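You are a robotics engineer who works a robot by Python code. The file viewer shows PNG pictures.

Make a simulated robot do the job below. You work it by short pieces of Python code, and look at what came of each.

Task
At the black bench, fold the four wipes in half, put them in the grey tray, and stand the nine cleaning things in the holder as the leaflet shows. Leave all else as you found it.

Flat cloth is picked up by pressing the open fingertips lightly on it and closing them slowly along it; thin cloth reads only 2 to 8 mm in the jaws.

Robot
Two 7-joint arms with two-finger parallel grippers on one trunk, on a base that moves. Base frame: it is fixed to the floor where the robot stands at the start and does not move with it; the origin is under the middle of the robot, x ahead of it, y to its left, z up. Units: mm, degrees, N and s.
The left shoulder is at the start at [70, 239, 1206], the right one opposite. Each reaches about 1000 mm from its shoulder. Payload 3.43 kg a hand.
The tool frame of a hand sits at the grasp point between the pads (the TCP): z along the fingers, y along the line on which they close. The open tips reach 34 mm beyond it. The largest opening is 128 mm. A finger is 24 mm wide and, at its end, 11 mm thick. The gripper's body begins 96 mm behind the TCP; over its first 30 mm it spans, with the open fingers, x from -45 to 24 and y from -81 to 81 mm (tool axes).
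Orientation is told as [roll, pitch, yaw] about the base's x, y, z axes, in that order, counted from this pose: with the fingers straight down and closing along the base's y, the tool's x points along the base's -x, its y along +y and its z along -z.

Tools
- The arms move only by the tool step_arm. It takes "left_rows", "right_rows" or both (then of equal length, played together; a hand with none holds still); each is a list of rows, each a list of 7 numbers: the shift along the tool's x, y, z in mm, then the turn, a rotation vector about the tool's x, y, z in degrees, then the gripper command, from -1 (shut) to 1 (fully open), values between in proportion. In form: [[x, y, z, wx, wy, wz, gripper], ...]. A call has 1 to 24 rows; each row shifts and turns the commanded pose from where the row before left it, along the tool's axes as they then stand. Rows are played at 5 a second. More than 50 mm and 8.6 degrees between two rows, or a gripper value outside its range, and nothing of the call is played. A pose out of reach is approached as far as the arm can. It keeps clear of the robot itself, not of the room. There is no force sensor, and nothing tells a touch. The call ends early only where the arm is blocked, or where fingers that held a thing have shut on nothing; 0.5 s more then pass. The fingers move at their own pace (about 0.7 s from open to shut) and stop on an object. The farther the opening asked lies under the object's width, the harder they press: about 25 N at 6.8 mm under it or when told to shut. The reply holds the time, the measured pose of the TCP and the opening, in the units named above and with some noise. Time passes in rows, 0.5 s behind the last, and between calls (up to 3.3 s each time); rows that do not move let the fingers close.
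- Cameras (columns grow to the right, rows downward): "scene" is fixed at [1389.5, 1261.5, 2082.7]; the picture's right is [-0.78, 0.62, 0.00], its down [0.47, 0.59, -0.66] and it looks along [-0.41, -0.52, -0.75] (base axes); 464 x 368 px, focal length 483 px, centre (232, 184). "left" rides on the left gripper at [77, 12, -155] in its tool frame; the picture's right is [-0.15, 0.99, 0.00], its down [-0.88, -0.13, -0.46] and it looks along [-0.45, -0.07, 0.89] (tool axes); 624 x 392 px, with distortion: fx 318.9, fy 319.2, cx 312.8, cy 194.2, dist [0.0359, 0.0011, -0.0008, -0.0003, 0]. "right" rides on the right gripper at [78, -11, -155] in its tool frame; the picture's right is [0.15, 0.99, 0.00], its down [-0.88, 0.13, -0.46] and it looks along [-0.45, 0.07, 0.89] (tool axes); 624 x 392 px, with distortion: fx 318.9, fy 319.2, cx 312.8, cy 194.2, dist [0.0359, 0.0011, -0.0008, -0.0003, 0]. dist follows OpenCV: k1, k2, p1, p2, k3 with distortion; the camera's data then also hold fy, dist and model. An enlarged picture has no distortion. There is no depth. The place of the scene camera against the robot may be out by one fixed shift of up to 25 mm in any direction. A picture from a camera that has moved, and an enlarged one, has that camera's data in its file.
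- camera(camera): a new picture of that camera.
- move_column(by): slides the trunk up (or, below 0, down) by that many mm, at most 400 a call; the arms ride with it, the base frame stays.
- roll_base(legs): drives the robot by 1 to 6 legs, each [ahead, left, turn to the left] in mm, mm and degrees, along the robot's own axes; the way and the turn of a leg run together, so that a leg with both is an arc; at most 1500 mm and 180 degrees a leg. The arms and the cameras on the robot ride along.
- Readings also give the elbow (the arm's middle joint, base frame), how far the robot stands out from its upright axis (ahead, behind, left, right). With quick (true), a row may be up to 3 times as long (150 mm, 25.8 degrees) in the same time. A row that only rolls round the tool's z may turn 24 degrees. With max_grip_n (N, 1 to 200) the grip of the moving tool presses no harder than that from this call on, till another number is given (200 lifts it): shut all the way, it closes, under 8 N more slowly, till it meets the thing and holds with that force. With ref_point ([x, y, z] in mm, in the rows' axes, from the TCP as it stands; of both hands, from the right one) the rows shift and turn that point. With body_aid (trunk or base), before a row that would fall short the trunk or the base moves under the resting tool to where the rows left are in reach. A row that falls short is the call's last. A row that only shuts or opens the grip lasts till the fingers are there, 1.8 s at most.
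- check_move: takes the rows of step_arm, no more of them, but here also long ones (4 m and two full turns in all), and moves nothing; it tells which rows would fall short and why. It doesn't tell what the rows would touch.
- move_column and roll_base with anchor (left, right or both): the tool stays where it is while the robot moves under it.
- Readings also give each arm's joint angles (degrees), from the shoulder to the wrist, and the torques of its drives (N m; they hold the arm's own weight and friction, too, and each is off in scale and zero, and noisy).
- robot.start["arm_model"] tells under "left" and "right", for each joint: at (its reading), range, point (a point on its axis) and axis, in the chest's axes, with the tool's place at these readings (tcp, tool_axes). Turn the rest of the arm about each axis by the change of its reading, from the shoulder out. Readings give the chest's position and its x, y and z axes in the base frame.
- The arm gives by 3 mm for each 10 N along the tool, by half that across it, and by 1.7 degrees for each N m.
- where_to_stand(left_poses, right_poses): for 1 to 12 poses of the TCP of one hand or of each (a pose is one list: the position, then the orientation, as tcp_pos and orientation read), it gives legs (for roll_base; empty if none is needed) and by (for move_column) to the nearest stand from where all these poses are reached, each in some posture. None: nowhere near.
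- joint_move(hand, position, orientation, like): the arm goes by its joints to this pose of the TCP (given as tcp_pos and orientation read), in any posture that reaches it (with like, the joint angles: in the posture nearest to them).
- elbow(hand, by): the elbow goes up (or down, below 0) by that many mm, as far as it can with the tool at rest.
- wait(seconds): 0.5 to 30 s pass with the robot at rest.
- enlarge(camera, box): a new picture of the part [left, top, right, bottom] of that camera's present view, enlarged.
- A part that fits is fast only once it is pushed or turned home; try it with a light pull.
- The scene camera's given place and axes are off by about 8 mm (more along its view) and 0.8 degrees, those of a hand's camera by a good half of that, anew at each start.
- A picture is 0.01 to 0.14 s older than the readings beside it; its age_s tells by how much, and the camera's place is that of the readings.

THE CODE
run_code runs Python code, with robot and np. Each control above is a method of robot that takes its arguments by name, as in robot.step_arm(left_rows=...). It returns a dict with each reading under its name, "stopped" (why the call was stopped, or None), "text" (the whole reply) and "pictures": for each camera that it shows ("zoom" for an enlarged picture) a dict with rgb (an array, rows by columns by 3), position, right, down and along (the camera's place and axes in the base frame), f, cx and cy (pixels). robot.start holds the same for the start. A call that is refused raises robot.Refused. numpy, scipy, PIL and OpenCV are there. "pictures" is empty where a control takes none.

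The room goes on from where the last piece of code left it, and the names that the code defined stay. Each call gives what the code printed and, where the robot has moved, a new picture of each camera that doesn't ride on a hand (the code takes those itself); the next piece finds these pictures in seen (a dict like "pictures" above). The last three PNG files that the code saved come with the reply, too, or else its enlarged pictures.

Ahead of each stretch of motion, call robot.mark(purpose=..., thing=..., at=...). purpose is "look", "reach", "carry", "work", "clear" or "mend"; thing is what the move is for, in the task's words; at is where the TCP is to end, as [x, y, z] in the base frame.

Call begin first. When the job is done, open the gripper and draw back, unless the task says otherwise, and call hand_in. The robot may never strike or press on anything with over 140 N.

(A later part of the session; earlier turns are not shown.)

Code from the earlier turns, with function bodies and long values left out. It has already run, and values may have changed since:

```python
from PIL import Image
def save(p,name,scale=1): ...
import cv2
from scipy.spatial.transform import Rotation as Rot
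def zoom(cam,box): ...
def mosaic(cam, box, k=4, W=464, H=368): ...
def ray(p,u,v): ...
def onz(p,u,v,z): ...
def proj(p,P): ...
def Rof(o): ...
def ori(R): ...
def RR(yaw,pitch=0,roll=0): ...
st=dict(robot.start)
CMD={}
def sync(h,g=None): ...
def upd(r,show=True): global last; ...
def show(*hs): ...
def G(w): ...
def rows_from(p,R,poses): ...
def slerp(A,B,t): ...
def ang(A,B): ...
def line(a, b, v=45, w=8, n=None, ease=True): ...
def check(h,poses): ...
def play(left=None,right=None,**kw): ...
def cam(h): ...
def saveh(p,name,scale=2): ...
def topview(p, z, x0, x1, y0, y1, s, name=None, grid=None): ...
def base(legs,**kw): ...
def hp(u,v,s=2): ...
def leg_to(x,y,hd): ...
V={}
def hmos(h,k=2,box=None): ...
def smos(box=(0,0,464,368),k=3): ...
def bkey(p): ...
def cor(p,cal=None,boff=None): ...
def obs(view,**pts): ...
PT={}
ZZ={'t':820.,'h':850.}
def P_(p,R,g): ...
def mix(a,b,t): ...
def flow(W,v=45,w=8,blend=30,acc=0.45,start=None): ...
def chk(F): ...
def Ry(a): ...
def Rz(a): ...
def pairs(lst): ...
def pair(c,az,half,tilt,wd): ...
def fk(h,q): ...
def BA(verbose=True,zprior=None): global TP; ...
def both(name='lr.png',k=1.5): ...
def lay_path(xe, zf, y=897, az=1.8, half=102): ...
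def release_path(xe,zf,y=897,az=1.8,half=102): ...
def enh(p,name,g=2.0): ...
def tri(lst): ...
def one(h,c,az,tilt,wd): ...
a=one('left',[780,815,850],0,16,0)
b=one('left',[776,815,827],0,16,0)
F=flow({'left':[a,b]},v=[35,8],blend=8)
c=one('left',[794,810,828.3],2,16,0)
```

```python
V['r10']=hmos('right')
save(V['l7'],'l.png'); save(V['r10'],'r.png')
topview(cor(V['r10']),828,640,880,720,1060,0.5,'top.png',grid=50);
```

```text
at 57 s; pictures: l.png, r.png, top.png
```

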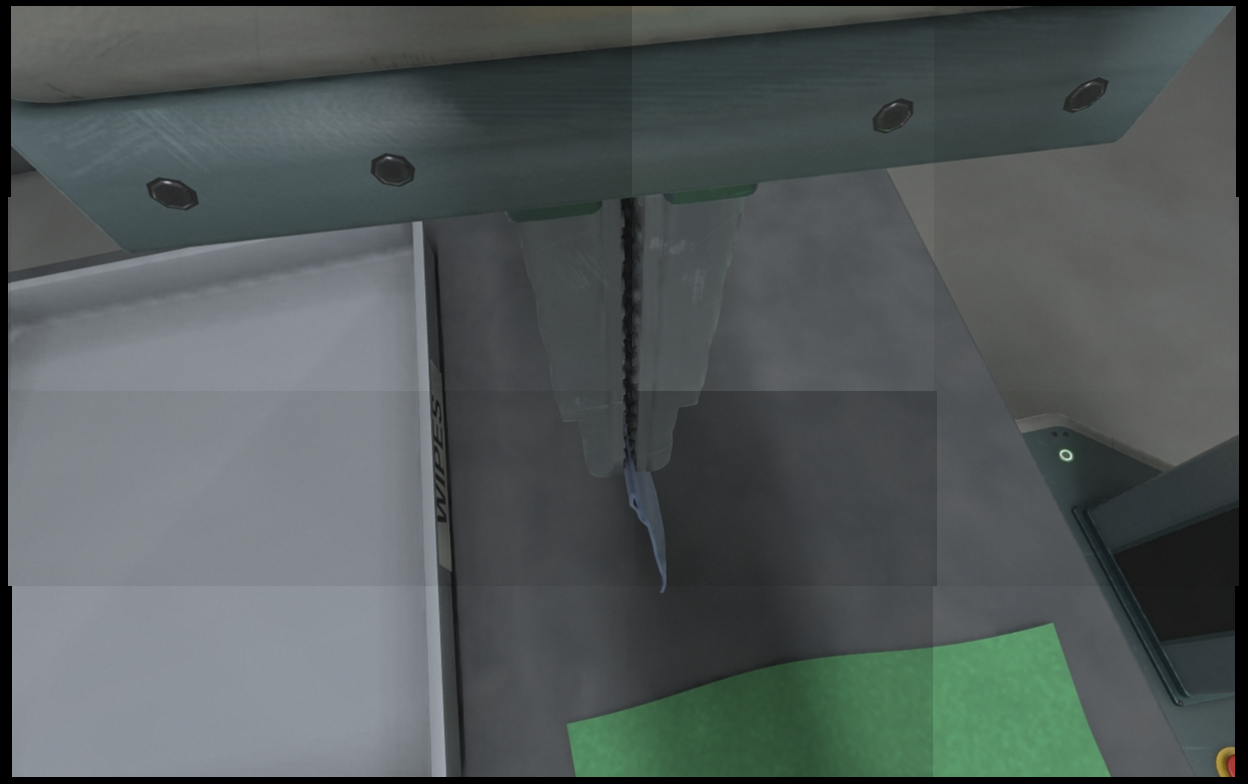

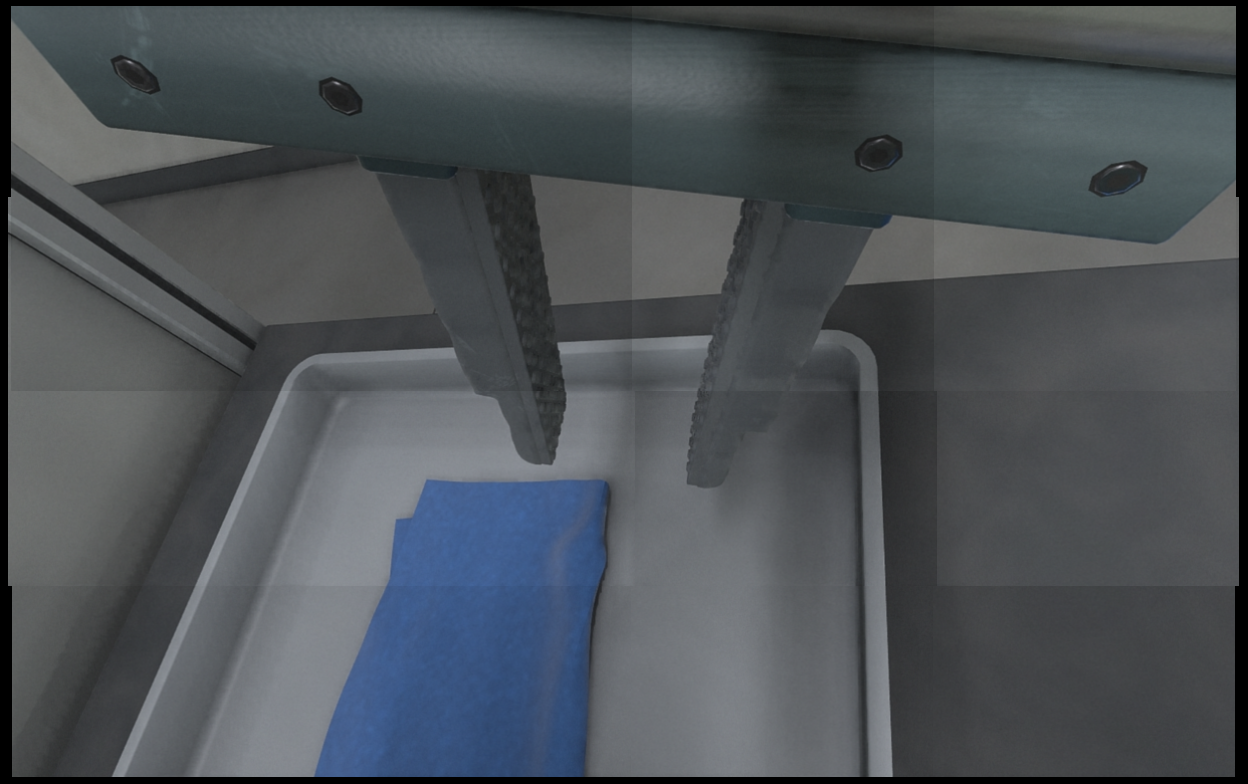

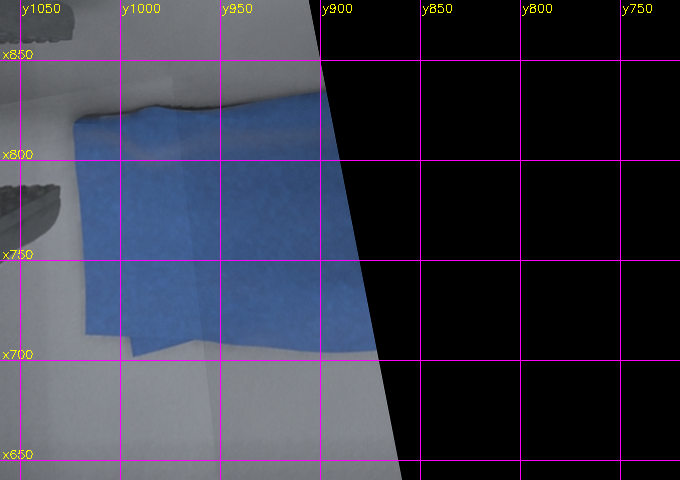

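```python
print('LED',tri([('l5',(1008,460)),('l7',(1066,455)),('r5',(1109,769))]))
print('col foot left',tri([('l5',(1130,722)),('l7',(1181,705))]))
print('col slot',tri([('l5',(1058,568)),('l7',(1113,553))]),tri([('l5',(1103,661)),('l7',(1158,643))]))
def Rax(ax,a): return Rot.from_rotvec(np.radians(a)*np.array(ax,float)/np.linalg.norm(ax)).as_matrix()
def tip(c,R,wd): return P_(np.array(c,float)-34*R[:,2],R,G(wd))
for tl in (0,15,25):
    R=Rax([0.82,-0.57,0],-tl)@RR(90-35); print(tl,R[:,2].round(2),R[:,1].round(2))
    print(check('left',[tip([790,800,850],CMD['left'][1],20),tip([732,774,828],R,46)]))
```

```text
LED (array([1680.5, 1006.2,  250.1]), [array([0.1, 0.1]), array([ 0.1, -0.1]), array([-0.3, -0. ])])
col foot left (array([1536.9,  696.4,  457.4]), [array([0.3, 7.4]), array([-0.3, -6.5])])
col slot (array([1587.4,  843.5,  386.8]), [array([-0.4, -1.6]), array([0.4, 1.4])]) (array([1600.1,  747.3,  369.6]), [array([-0.1,  1.9]), array([ 0. , -1.7])])
0 [ 0.  0. -1.] [-0.8  0.6  0. ]
left hand would fall short: row 2 (row 2: the arm is stretched; short by 47.0 mm and 25.0 degrees; no clear posture reaches the last pose from here; it does with the base 200.0 mm ahead and 0.0 to the left; with body_aid the robot looks for a place from which the rows are in reach)
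15 [-0.1 -0.2 -1. ] [-0.8  0.6 -0. ]
left hand would fall short: row 2 (row 2: the arm is stretched; short by 41.0 mm and 24.0 degrees; no clear posture reaches the last pose from here; it does with the base 200.0 mm ahead and 0.0 to the left; with body_aid the robot looks for a place from which the rows are in reach)
25 [-0.2 -0.3 -0.9] [-0.8  0.6 -0. ]
left hand would fall short: row 2 (row 2: the arm is stretched; short by 38.0 mm and 26.0 degrees; no clear posture reaches the last pose from here; it does with the base 71.0 mm ahead and -71.0 to the left and the trunk moved by -150.0; it does with the tool turned by [16.0, 22.0, -13.0] degrees about the base axes; with body_aid the robot looks for a place from which the rows are in reach)
at 57 s; pictures: scene
```

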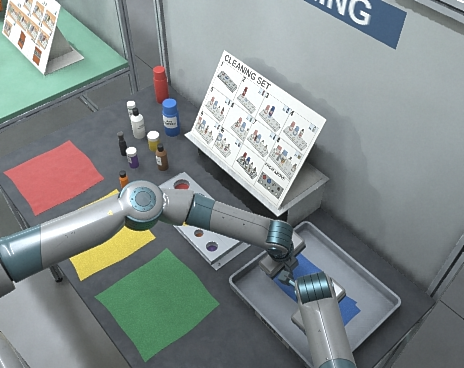

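```python
u_=np.array([0.819,-0.574,0]); n_=np.array([0.574,0.819,0])
Rn=Rax(u_,-8)@RR(55); print(Rn[:,2].round(2))
hov=tip([728+107,764,868],Rn,36)
F=flow({'left':[tip([796,810,850],CMD['left'][1],0),hov]},v=[20,35],blend=12); print(chk(F))
robot.mark(purpose='mend',thing='blue wipe',at=(hov[0]-[107,0,0]).tolist())
play(**F)
base([[107,0,0]]); show()
STAND=1
_hm2=hmos
def hmos(h,k=2,box=None):
    d=_hm2(h,k,box); d['stand']=STAND; return d
V['l11']=hmos('left'); save(V['l11'],'l.png')
topview(cor(V['l11']),827,660,860,690,900,0.25,'top.png',grid=20);
```

```text
[-0.1 -0.1 -1. ]
(8, 'every row is in reach')
[1496.7, 795.3, -177.5] [830.0, 300.0, 300.0, 570.0] t 61.5
left t 61.5 [729.6, 761.8, 901.0] [-0.1, 8.2, 55.4] w 35.7 q [92.6, -1.5, -111.5, 49.3, 98.0, -77.1, -76.9] elb [1006.0, 575.0, 1214.0]
right t 61.5 [771.5, 994.8, 966.6] [18.1, 0.5, 92.0] w 40.3 q [89.4, 40.3, -90.9, 96.1, -105.9, 78.4, -31.9] elb [1055.0, 1267.0, 1203.0]
at 61 s; pictures: scene, l.png, top.png
```

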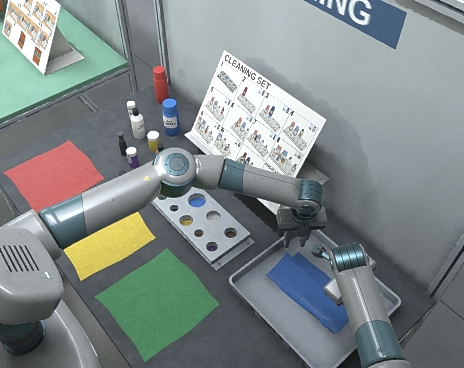

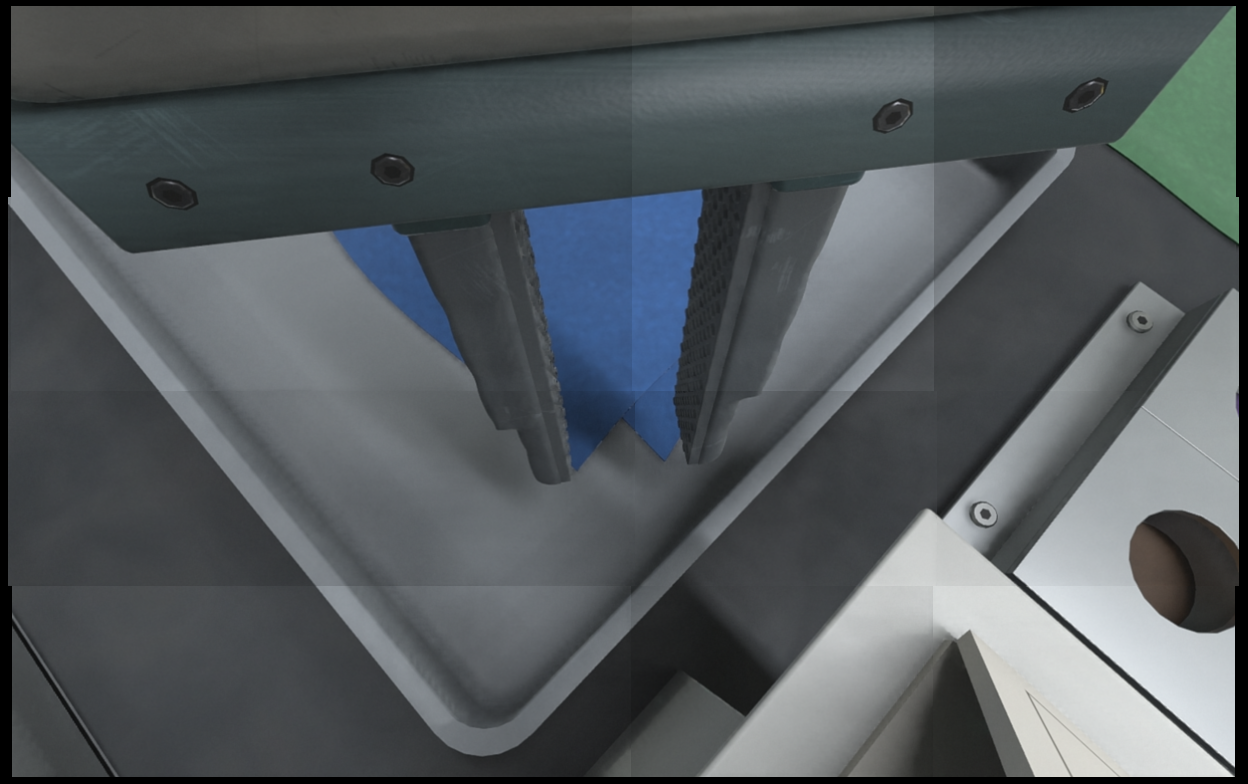

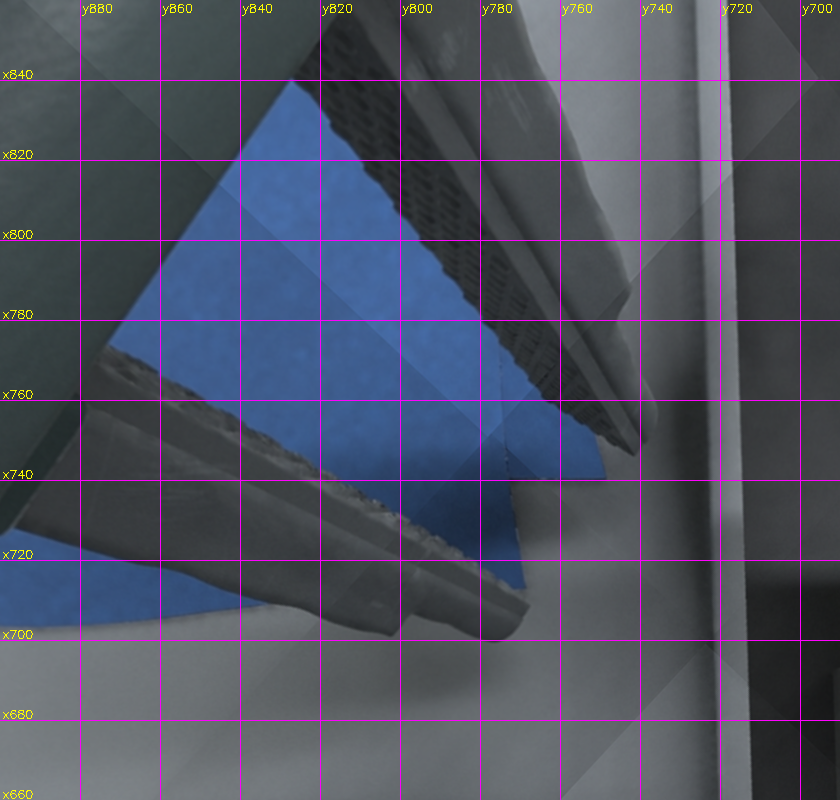

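```python
d1=tip([729.1,761,838],Rn,36); d2=tip([729.1,761,826.3],Rn,36)
F=flow({'left':[d1,d2]},v=[20,7],blend=4)
robot.mark(purpose='mend',thing='blue wipe',at=d2[0].tolist())
play(**F); show('left'); print(d2[0])
save(hmos('left',4,(230,80,390,220)),'l.png')
```

```text
left t 62.7 [731.6, 765.1, 862.0] [0.0, 8.2, 55.0] w 35.7 q [89.0, -2.4, -111.6, 47.5, 95.7, -74.9, -77.2] elb [1007.0, 582.0, 1187.0]
[731.8 764.9 860. ]
at 63 s; pictures: scene, l.png
```

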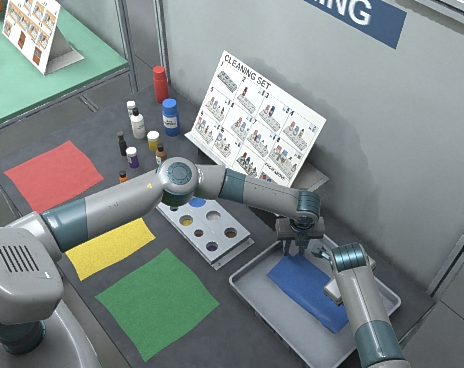

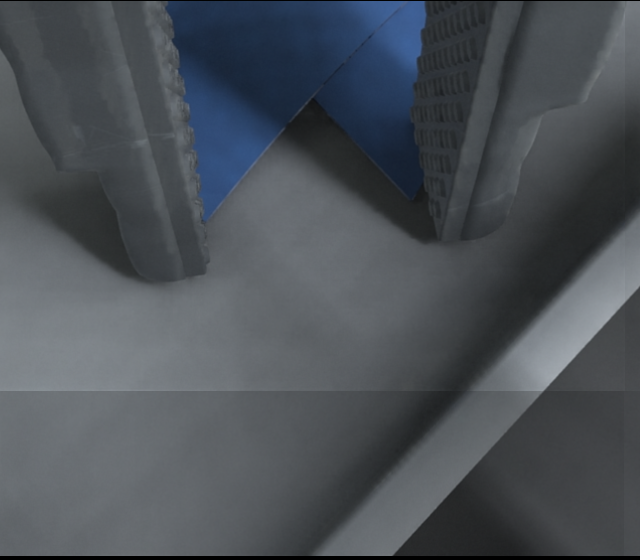

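```python
play(left=[(CMD['left'][0],CMD['left'][1],G(w_)) for w_ in (32,28,24,20,16,13)]); show('left')
V['l12']=hmos('left'); V['r12']=hmos('right'); V['S12']=smos((240,230,380,345),5)
save(V['l12'],'l.png'); save(V['S12'],'s.png')
ims=[topview(cor(V[k]),828,670,880,720,1050,0.62,grid=50) for k in ('S12','l12','r12')]
Image.fromarray(np.hstack(ims)).save('top.png')
```

```text
left t 65.3 [731.6, 765.4, 861.9] [0.0, 7.8, 54.7] w 12.3 q [88.8, -2.4, -111.3, 47.0, 95.9, -75.1, -77.9] elb [1007.0, 582.0, 1186.0]
at 65 s; pictures: scene, l.png, s.png, top.png
```

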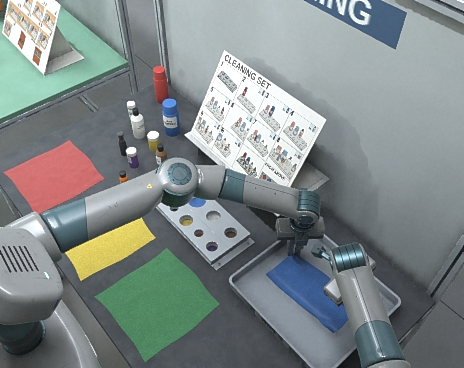

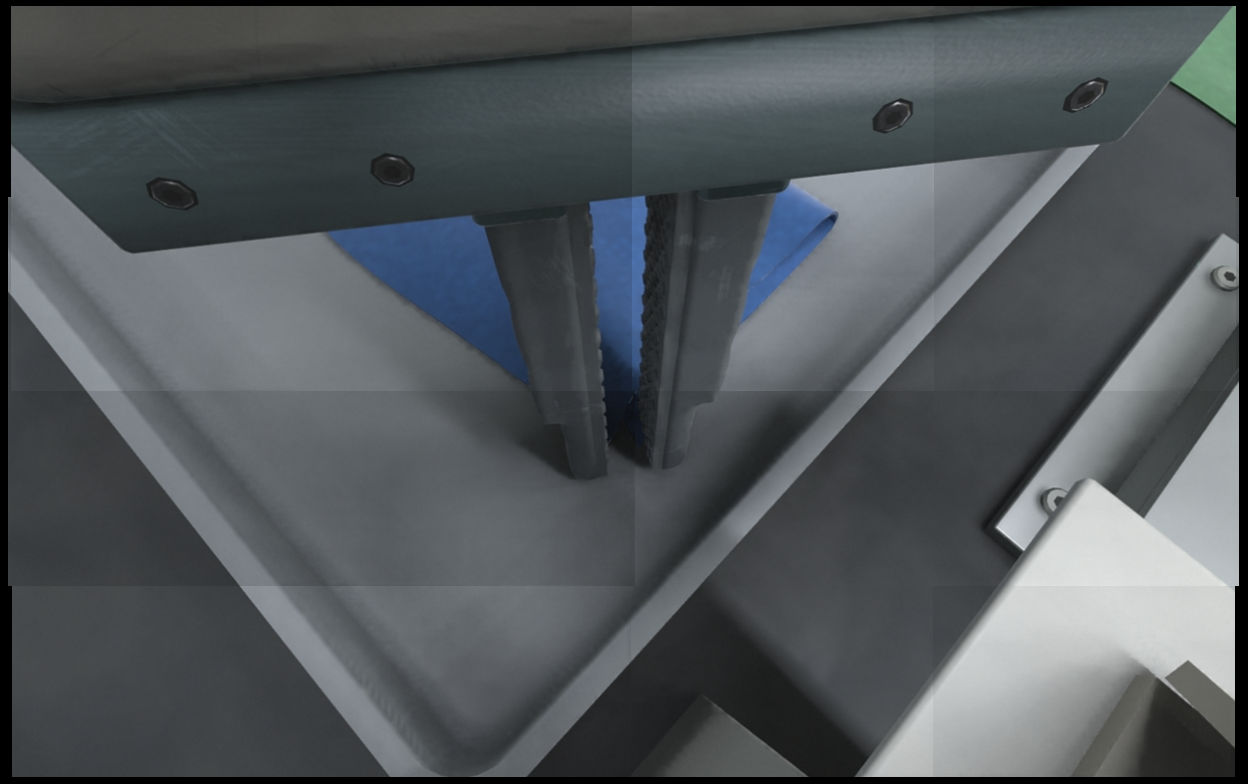

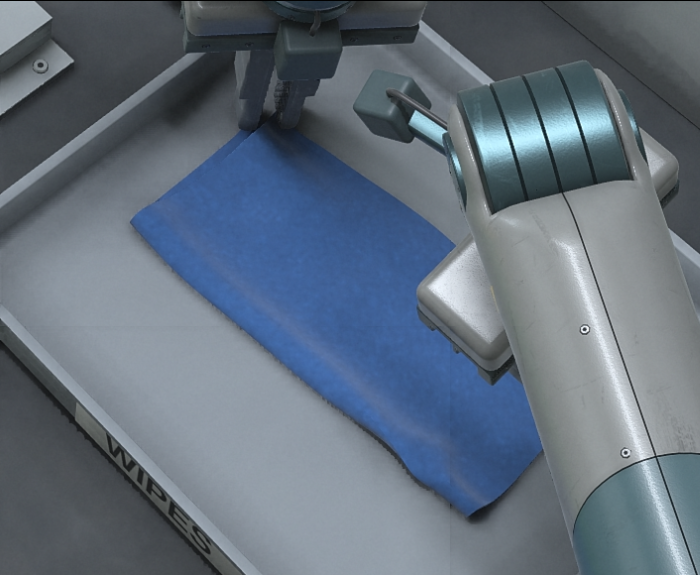

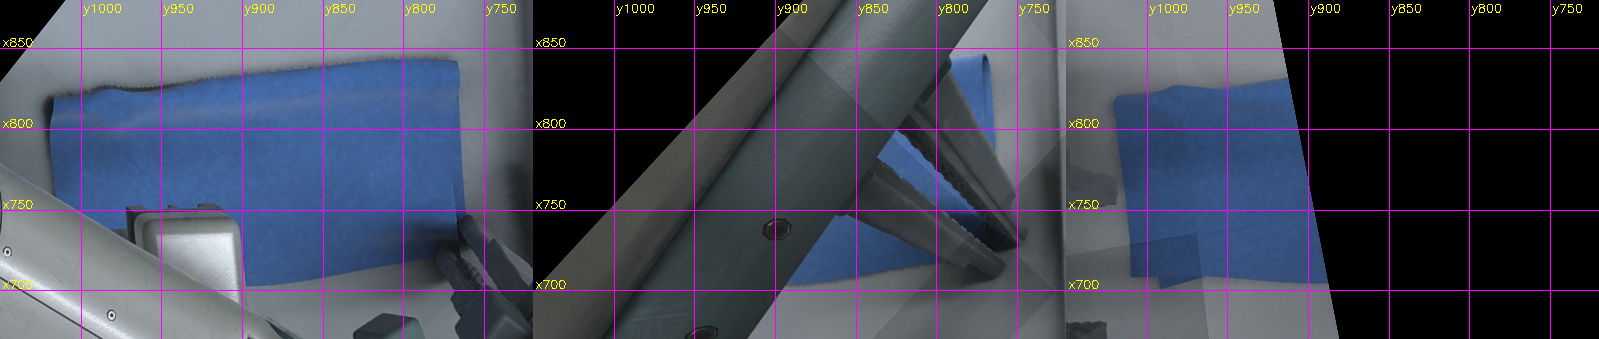

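```python
def wipe_geom(c,view='S0'):
    P={k:PT['t_'+c+k][:2] for k in('nl','nr','fl','fr')}
    ctr=np.mean(list(P.values()),0); ey=(P['nr']-P['nl']+P['fr']-P['fl']); ey/=np.linalg.norm(ey); ex=np.array([ey[1],-ey[0]])
    az=np.degrees(np.arctan2(-ey[0],ey[1]))
    p=cor(V[view]); s=0.5; g=np.arange(-145,145,s); A,B=np.meshgrid(g,g,indexing='ij')
    W=ctr+A.reshape(-1,1)*ex+B.reshape(-1,1)*ey; uv=proj(p,np.c_[W,np.full(len(W),ZZ['t'])]).astype(np.float32)
    im=cv2.remap(p['rgb'],uv[:,0].reshape(A.shape),uv[:,1].reshape(A.shape),cv2.INTER_LINEAR).astype(float)
    col=im[len(g)//2-40:len(g)//2+40,len(g)//2-40:len(g)//2+40].reshape(-1,3).mean(0); bg=np.array([70,70,78.])
    d=col-bg; m=((im-bg)@d/(d@d))>0.5
    n,lab=cv2.connectedComponents(m.astype(np.uint8)); m=lab==lab[len(g)//2,len(g)//2]
    out={}
    for b in (-118,-102,-80,-50,0,50,80,102,118):
        j=np.argmin(abs(g-b)); i=np.where(m[:,j])[0]; out[b]=(g[i[0]],g[i[-1]],(g[i[0]]+g[i[-1]])/2)
    i=np.argmin(abs(g+10)); j=np.where(m[i])[0]
    print(c,'centre',ctr,'az %.1f'%az,'side edges at row',g[j[0]],g[j[-1]]); print('   mid',{b:float(v[2]) for b,v in out.items()},'len',[float(v[1]-v[0]) for v in out.values()])
    return dict(ctr=ctr,ex=ex,ey=ey,az=az,mid={b:v[2] for b,v in out.items()},side=(g[j[0]],g[j[-1]]))
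WG={c:wipe_geom(c) for c in 'gyr'}
```

```text
g centre [1137.4  635.5] az 2.9 side edges at row -123.5 131.5
   mid {-118: -1.0, -102: -2.5, -80: -3.75, -50: -5.75, 0: -7.0, 50: -4.75, 80: -2.25, 102: -0.5, 118: 0.0} len [253.0, 251.0, 249.5, 249.5, 256.0, 249.5, 248.5, 251.0, 253.0]
y centre [1147.6  324.1] az -1.1 side edges at row -124.0 131.5
   mid {-118: -0.5, -102: -2.0, -80: -4.0, -50: -5.5, 0: -6.25, 50: -4.5, 80: -2.25, 102: -0.25, 118: 0.0} len [253.0, 250.0, 248.0, 250.0, 255.5, 249.0, 247.5, 250.5, 253.0]
r centre [1158.1   12.9] az 1.9 side edges at row -124.5 131.0
   mid {-118: -0.75, -102: -2.5, -80: -3.75, -50: -5.75, 0: -6.75, 50: -5.0, 80: -2.25, 102: -0.75, 118: 0.0} len [253.5, 251.0, 248.5, 250.5, 256.5, 250.0, 248.5, 251.5, 254.0]
at 65 s; pictures: none, as the robot has not moved
```

```python
def pinch_pose(c,z,wd,off=(0,0),row=-11.5):
    g=WG[c]; p=g['ctr']+row*g['ex']+3.7*g['ey']+np.array(off)
    return pair([p[0],p[1],z],g['az'],102,0,wd)
hv=pinch_pose('g',860,34)
L0_=tuple(CMD['left']); R0_=tuple(CMD['right'])
mid=pair([980,770,930],2,108,6,30)
F=flow({'left':[(L0_[0]+[0,0,30],L0_[1],L0_[2]),(L0_[0]+[40,0,85],L0_[1],L0_[2]),mid['left'],hv['left']],
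        'right':[R0_,(R0_[0]+[40,-10,10],R0_[1],R0_[2]),mid['right'],hv['right']]},v=[18,35,46,42],blend=[12,45,120])
print(chk(F))
robot.mark(purpose='reach',thing='green wipe',at=hv['left'][0].tolist())
play(**F); show()
V['l13']=hmos('left'); V['r13']=hmos('right'); V['S13']=smos((240,230,380,345),5)
save(V['S13'],'s.png')
ims=[topview(cor(V[k]),821,980,1290,480,800,0.5,grid=50) for k in ('l13','r13')]
Image.fromarray(np.hstack(ims)).save('top.png')
topview(cor(V['S13']),828,670,880,720,1050,0.4,'top2.png',grid=50);
```

```text
(15, 'every row is in reach')
left t 69.8 [1131.9, 536.3, 893.4] [0.2, -0.1, 93.0] w 33.9 q [103.8, 50.8, -124.6, 144.5, 74.9, -69.2, 4.4] elb [1162.0, 225.0, 1259.0]
right t 69.8 [1121.2, 740.2, 893.5] [0.0, -0.2, 92.9] w 34.4 q [81.1, 9.5, -95.0, 125.6, -101.0, 90.1, 26.1] elb [990.0, 1051.0, 1138.0]
at 70 s; pictures: scene, s.png, top.png, top2.png
```

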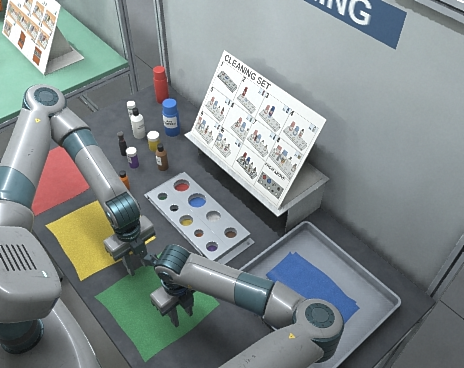

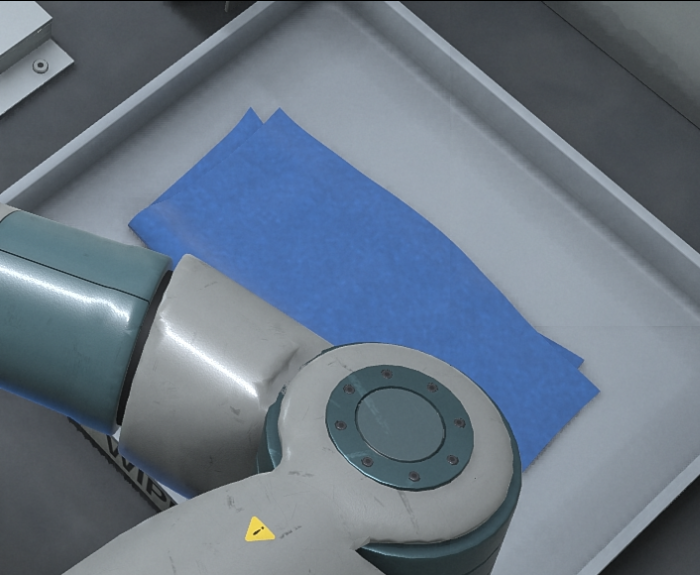

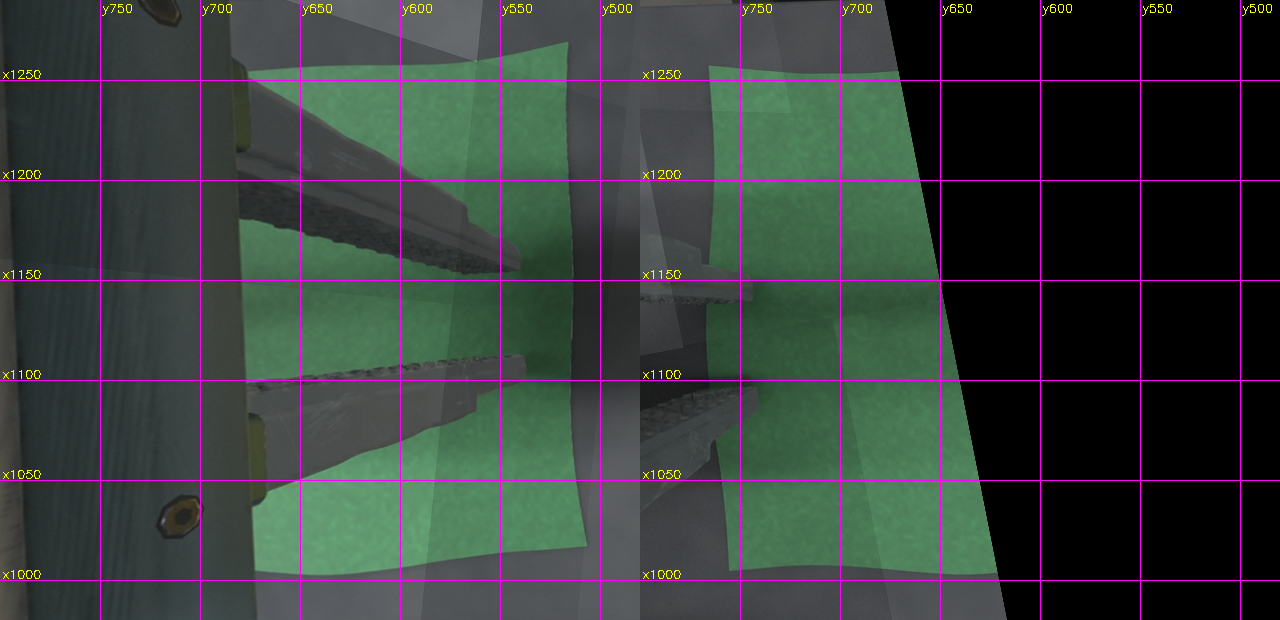

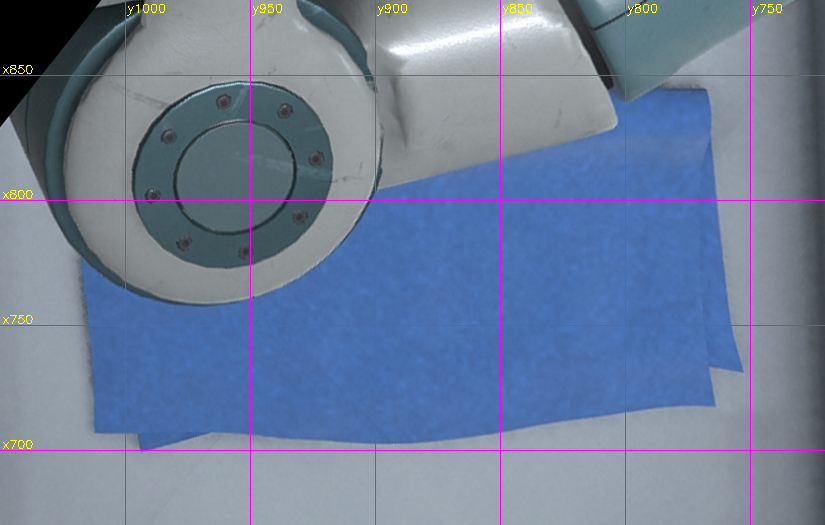

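```python
def pinch(c,name,off=(0,0),row=-11.5,wd=34):
    dn=pinch_pose(c,819.8,wd,off,row)
    F=flow(pairs([pinch_pose(c,832,wd,off,row),dn]),v=[22,7],blend=5)
    ws=[wd,wd]+list(np.arange(wd-5,8,-5.))+[0,0,0]
    F={h:F[h]+[(dn[h][0],dn[h][1],G(w_)) for w_ in ws] for h in F}
    robot.mark(purpose='work',thing=name,at=dn['left'][0].tolist())
    play(**F); show(); print(dn['left'][0],dn['right'][0])
pinch('g','green wipe')
V['l14']=hmos('left'); V['r14']=hmos('right')
ims=[topview(cor(V[k]),821,980,1290,480,800,0.5,grid=50) for k in ('l14','r14')]
Image.fromarray(np.hstack(ims)).save('top.png'); both()
```

```text
left t 78.4 [1131.5, 537.0, 856.0] [0.3, 0.1, 92.9] w 0.0 q [95.5, 50.9, -122.6, 142.4, 68.5, -70.5, 4.7] elb [1157.0, 225.0, 1218.0]
right t 78.4 [1121.4, 740.3, 855.5] [0.0, -0.2, 93.1] w 2.6 q [77.7, 9.7, -98.3, 123.8, -105.8, 88.5, 24.7] elb [996.0, 1053.0, 1112.0]
[1130.9  536.7  853.8] [1120.6  740.5  853.8]
at 78 s; pictures: scene, top.png, lr.png
```

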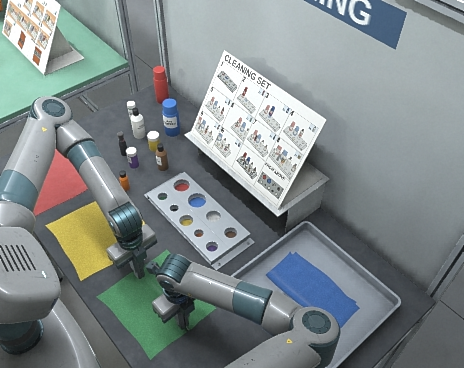

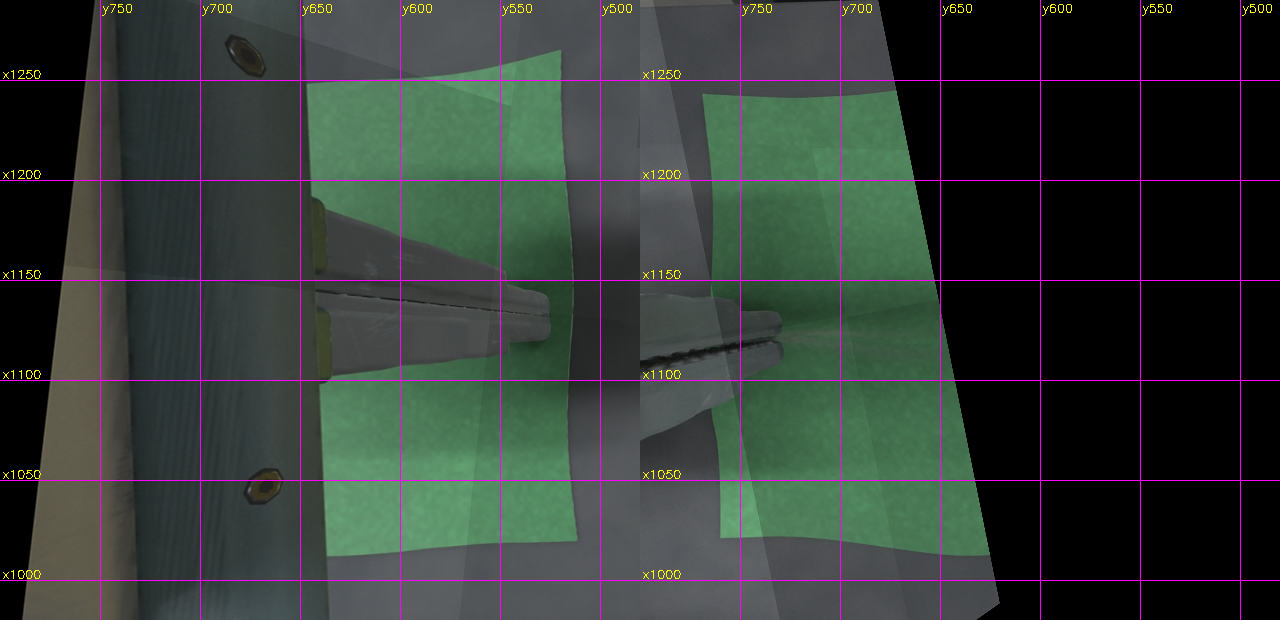

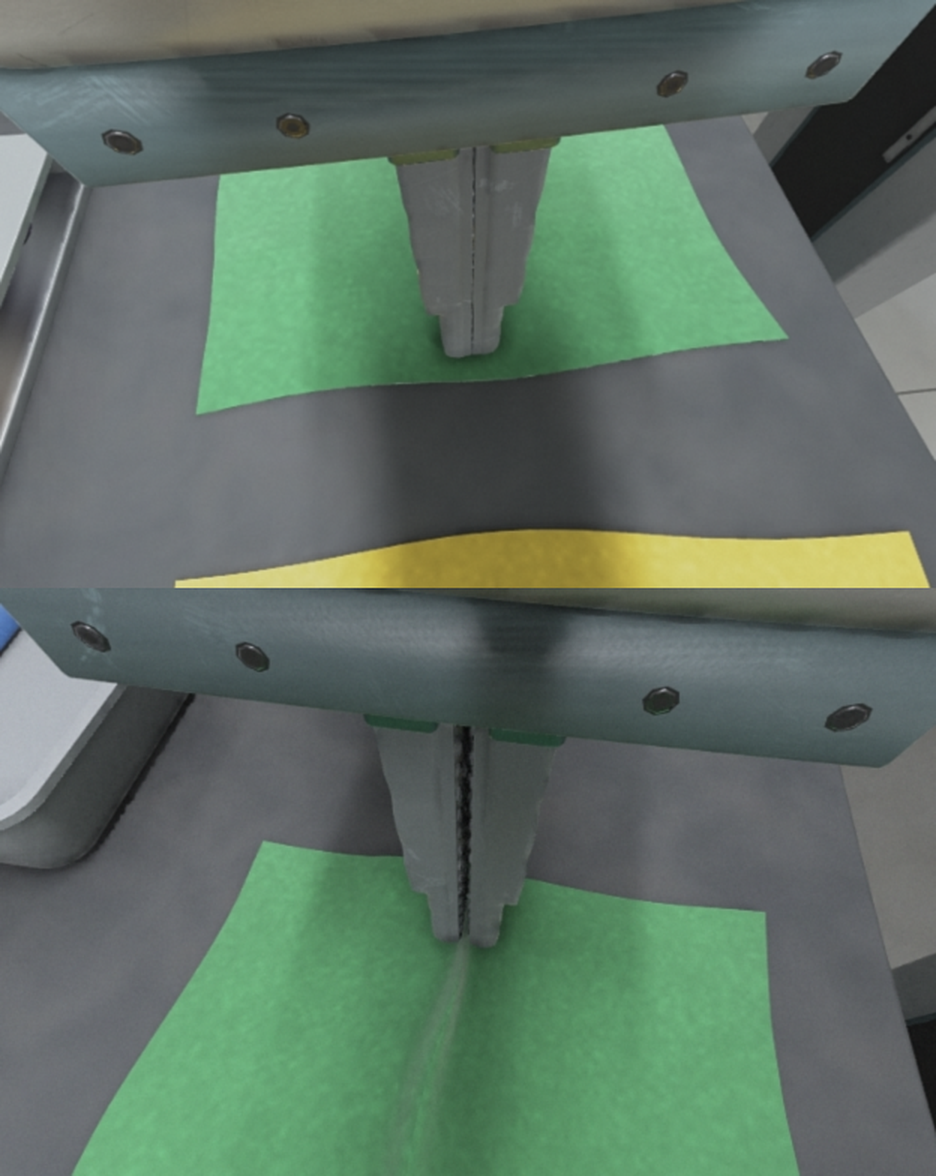

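```python
p0,Rl,_=CMD['left']; q=p0+np.array([-0.3,5,0])
seq=[(p0+[0,0,6],Rl,-1),(p0+[0,2,10],Rl,G(20)),(q+[0,0,10],Rl,G(46)),(q+[0,0,7],Rl,G(46)),(q+[0,0,2],Rl,G(46)),(q+[0,0,-0.8],Rl,G(46))]
seq+=[(q+[0,0,-0.8],Rl,G(w_)) for w_ in (46,46,41,36,31,26,21,16,11,0,0,0)]
robot.mark(purpose='mend',thing='green wipe',at=q.tolist())
play(left=seq); show()
V['l14']=hmos('left'); V['r14']=hmos('right')
ims=[topview(cor(V[k]),821,980,1290,480,800,0.5,grid=50) for k in ('l14','r14')]
Image.fromarray(np.hstack(ims)).save('top.png'); both()
```

```text
left t 87.1 [1130.2, 541.7, 856.0] [0.5, -0.2, 92.5] w 2.9 q [95.1, 50.4, -122.0, 142.4, 68.3, -70.5, 5.0] elb [1154.0, 228.0, 1216.0]
right t 87.1 [1121.4, 740.3, 855.5] [-0.1, -0.2, 93.1] w 2.6 q [77.7, 9.7, -98.3, 123.8, -105.8, 88.5, 24.7] elb [996.0, 1052.0, 1112.0]
at 87 s; pictures: scene, top.png, lr.png
```

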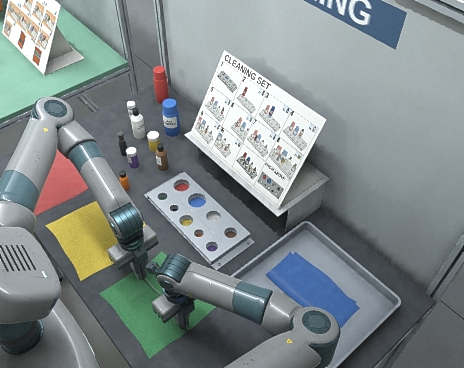

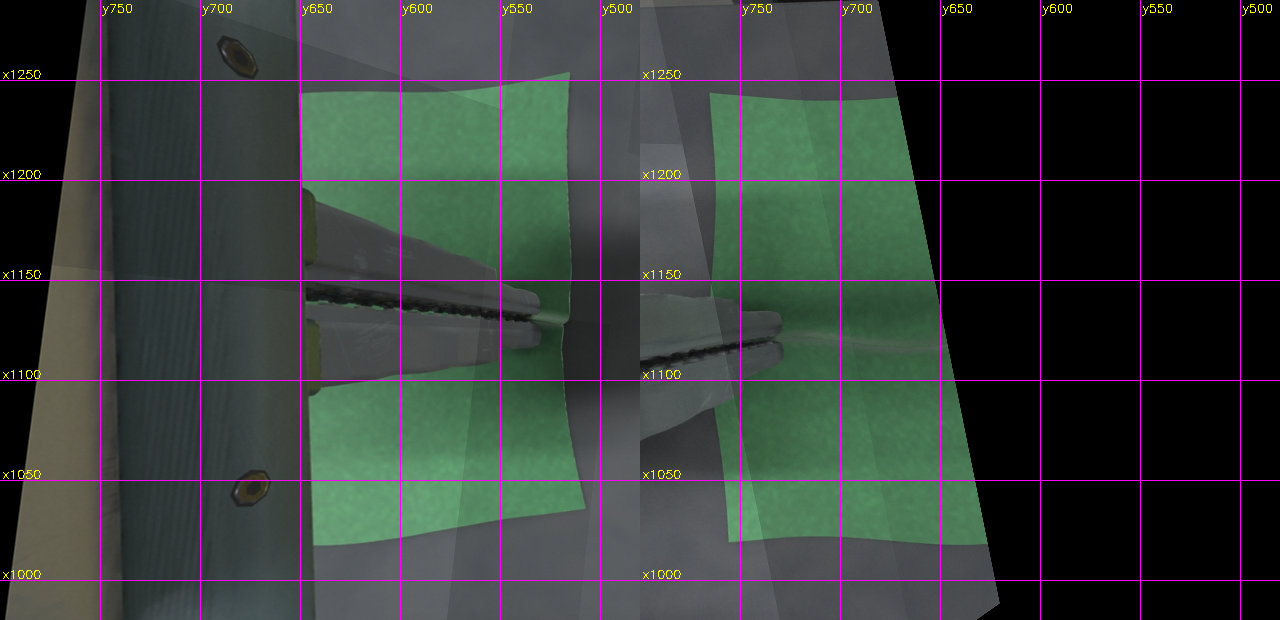

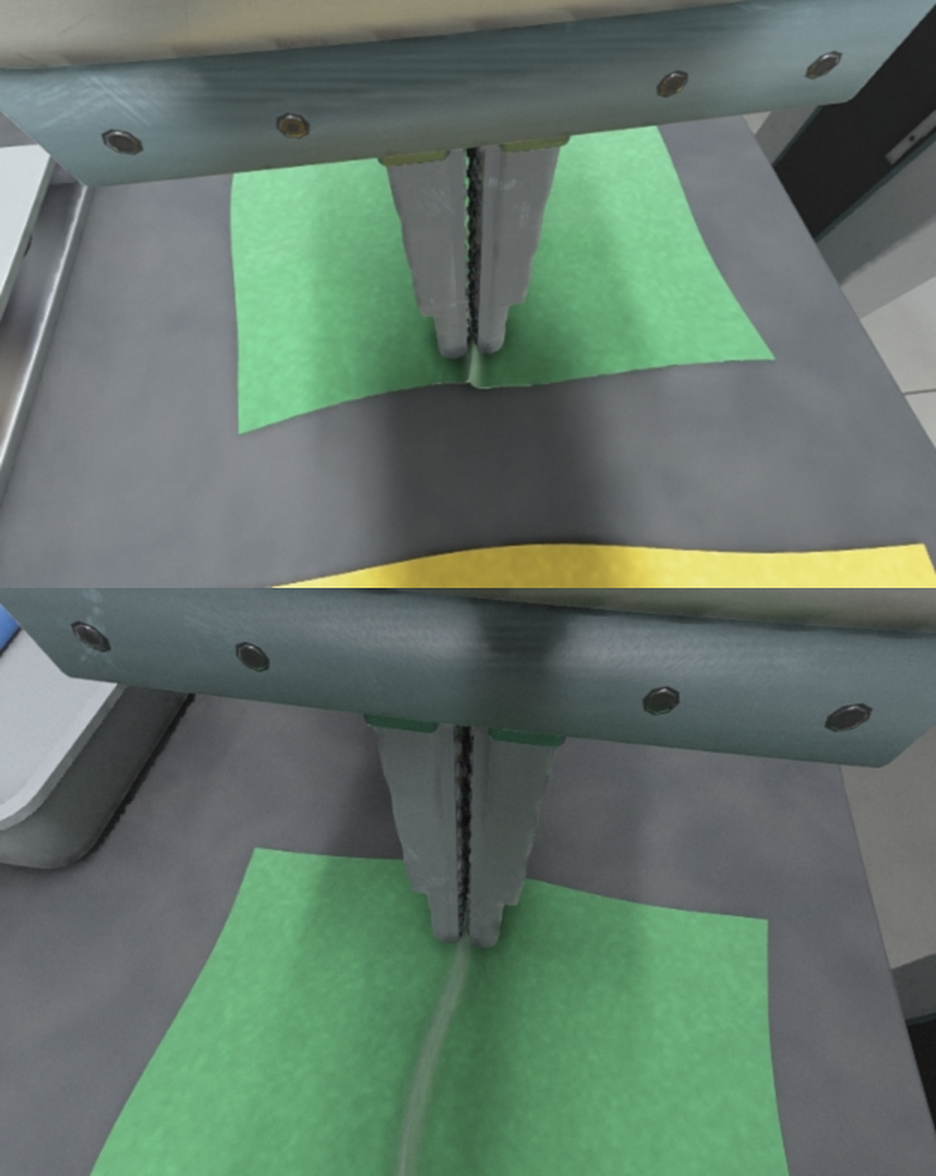

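```python
def held():
    tl=CMD['left'][0]+34*CMD['left'][1][:,2]; tr=CMD['right'][0]+34*CMD['right'][1][:,2]
    d=tr-tl; return (tl+tr)/2,np.degrees(np.arctan2(-d[0],d[1])),np.linalg.norm(d[:2])/2
def lay_path(xe,zf,y=897,az=1.8,half=102):
    return [pair([xe-60,y,zf+172],az,half,28,0),pair([xe-140,y,zf+136],az,half,40,0),pair([xe-95,y,zf+98],az,half,39,0),pair([xe-20,y,zf+28],az,half,34,0),pair([xe,y,zf+14],az,half,33,0)]
c,az,half=held(); print(c,az,half)
LP=lay_path(842,829,893,2.5,half)
W=[pair([c[0]-18,c[1]+5,1000],az,half,0,0)]+LP
F=flow(pairs(W),v=[30,44,30,20,20,14],blend=[55,50,25,20,15])
print(chk(F))
```

```text
[1125.6  641.1  819.4] 2.863897055505471 99.49562482084758
(28, 'every row is in reach')
at 87 s; pictures: scene
```

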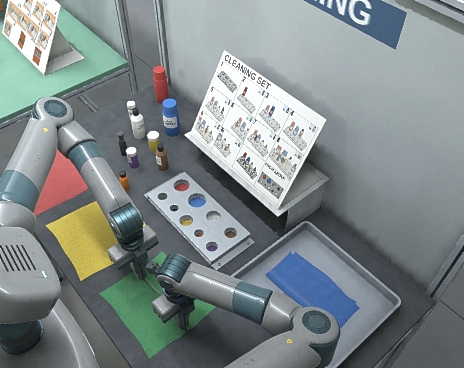

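```python
def lay(LP,name):
    if min(st['left_gripper_width'],st['right_gripper_width'])<1.0: print('a hand is empty'); return False
    F=flow(pairs(LP[1:]),v=[30,20,20,14],blend=[25,20,15])
    robot.mark(purpose='carry',thing=name,at=LP[-1]['left'][0].tolist())
    play(**F); show(); return True
F=flow(pairs(W[:2]),v=[30,44],blend=55)
robot.mark(purpose='work',thing='green wipe',at=LP[0]['left'][0].tolist())
r=play(**F); show()
if not r.get('stopped'): lay(LP,'green wipe')
V['l15']=hmos('left'); V['r15']=hmos('right'); V['S15']=smos((240,230,380,345),5)
ims=[topview(cor(V[k]),832,670,880,720,1050,0.62,grid=50) for k in ('S15','l15','r15')]
Image.fromarray(np.hstack(ims)).save('top.png'); both()
```

```text
left t 91.8 [803.2, 793.7, 1031.0] [27.9, 0.0, 92.5] w 2.6 q [107.9, 10.2, -109.0, 94.3, 77.6, -70.3, -2.0] elb [1028.0, 489.0, 1328.0]
right t 91.8 [794.3, 992.9, 1031.5] [28.0, 0.1, 92.6] w 2.6 q [90.8, 44.3, -85.2, 108.4, -113.2, 82.4, -25.3] elb [1073.0, 1292.0, 1214.0]
left t 95.1 [865.7, 794.2, 871.5] [33.0, -0.1, 92.5] w 2.6 q [95.6, 8.1, -118.8, 105.8, 52.3, -70.0, 21.8] elb [1009.0, 501.0, 1233.0]
right t 95.1 [856.6, 992.7, 871.7] [32.9, 0.0, 92.6] w 2.6 q [74.1, 47.8, -92.2, 119.9, -139.1, 75.4, -10.6] elb [1102.0, 1313.0, 1121.0]
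at 95 s; pictures: scene, top.png, lr.png
```

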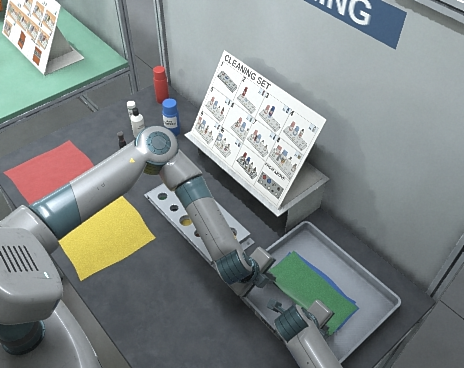

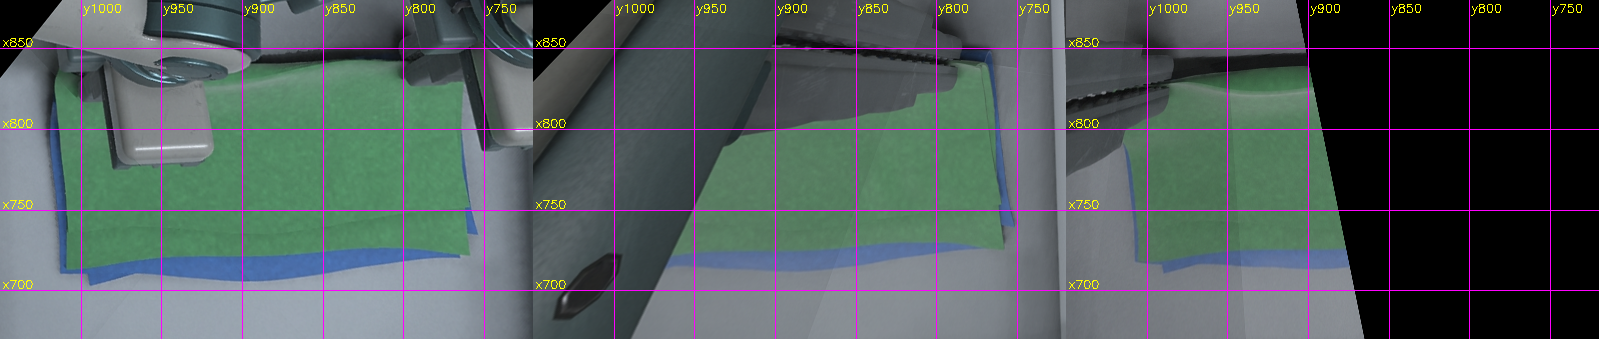

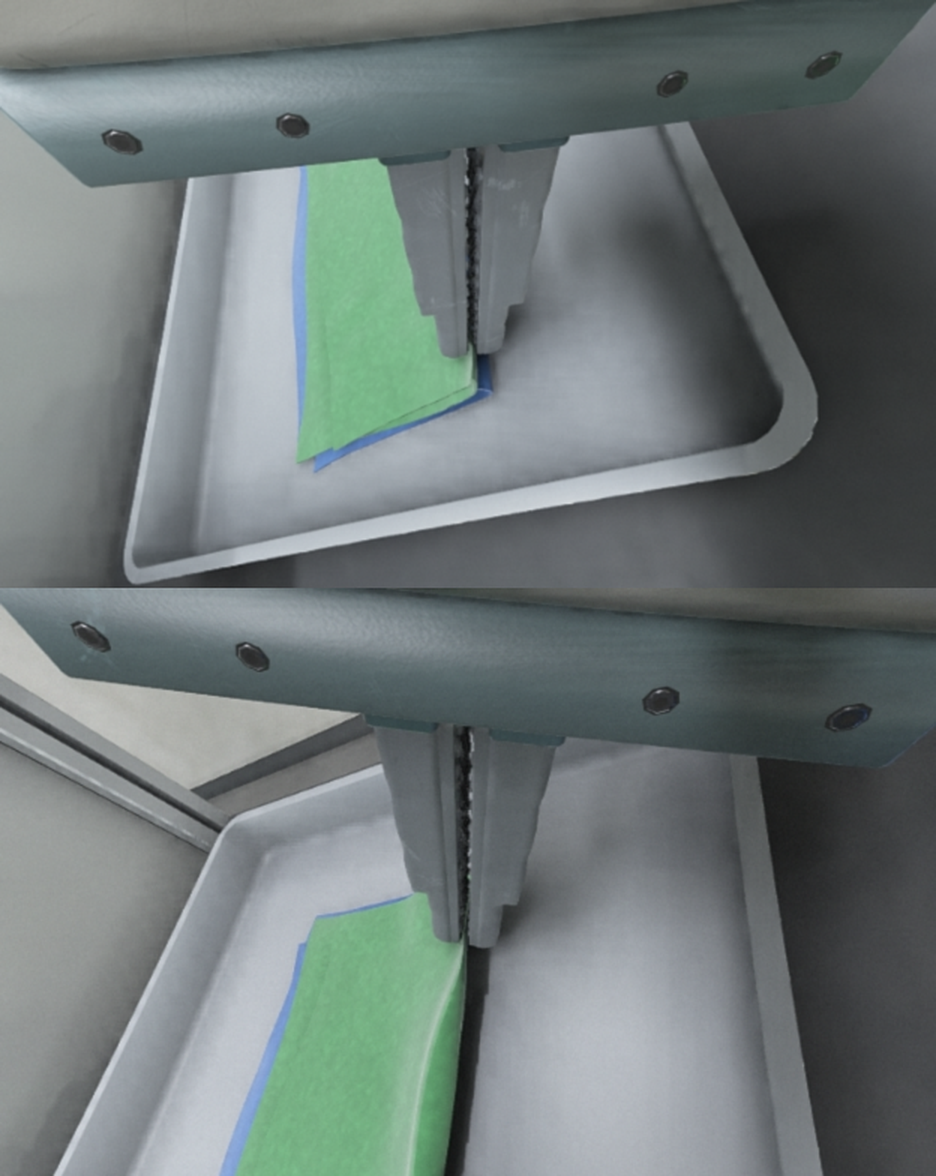

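```python
zf=830; y_=893; az_=2.5
W=[pair([822,y_,zf+30],az_,half,34,0),pair([755,y_,zf+93],az_,half,38,0),pair([733,y_,zf+97],az_,half,38,0)]
F=flow(pairs(W),v=[16,22,12],blend=10); print(chk(F))
robot.mark(purpose='mend',thing='green wipe',at=W[-1]['left'][0].tolist())
play(**F); show()
V['l16']=hmos('left'); V['r16']=hmos('right'); V['S16']=smos((240,230,380,345),5)
save(V['l16'],'l.png'); save(V['r16'],'r.png'); save(V['S16'],'s.png')
```

```text
(9, 'every row is in reach')
left t 97.4 [759.7, 794.2, 954.1] [38.0, -0.1, 92.6] w 2.6 q [100.8, 7.8, -115.5, 91.7, 58.8, -64.7, 7.5] elb [1013.0, 505.0, 1274.0]
right t 97.4 [750.4, 993.2, 953.9] [38.0, 0.0, 92.6] w 2.6 q [82.0, 43.8, -88.7, 105.9, -132.1, 71.2, -21.0] elb [1074.0, 1289.0, 1162.0]
at 98 s; pictures: scene, l.png, r.png, s.png
```

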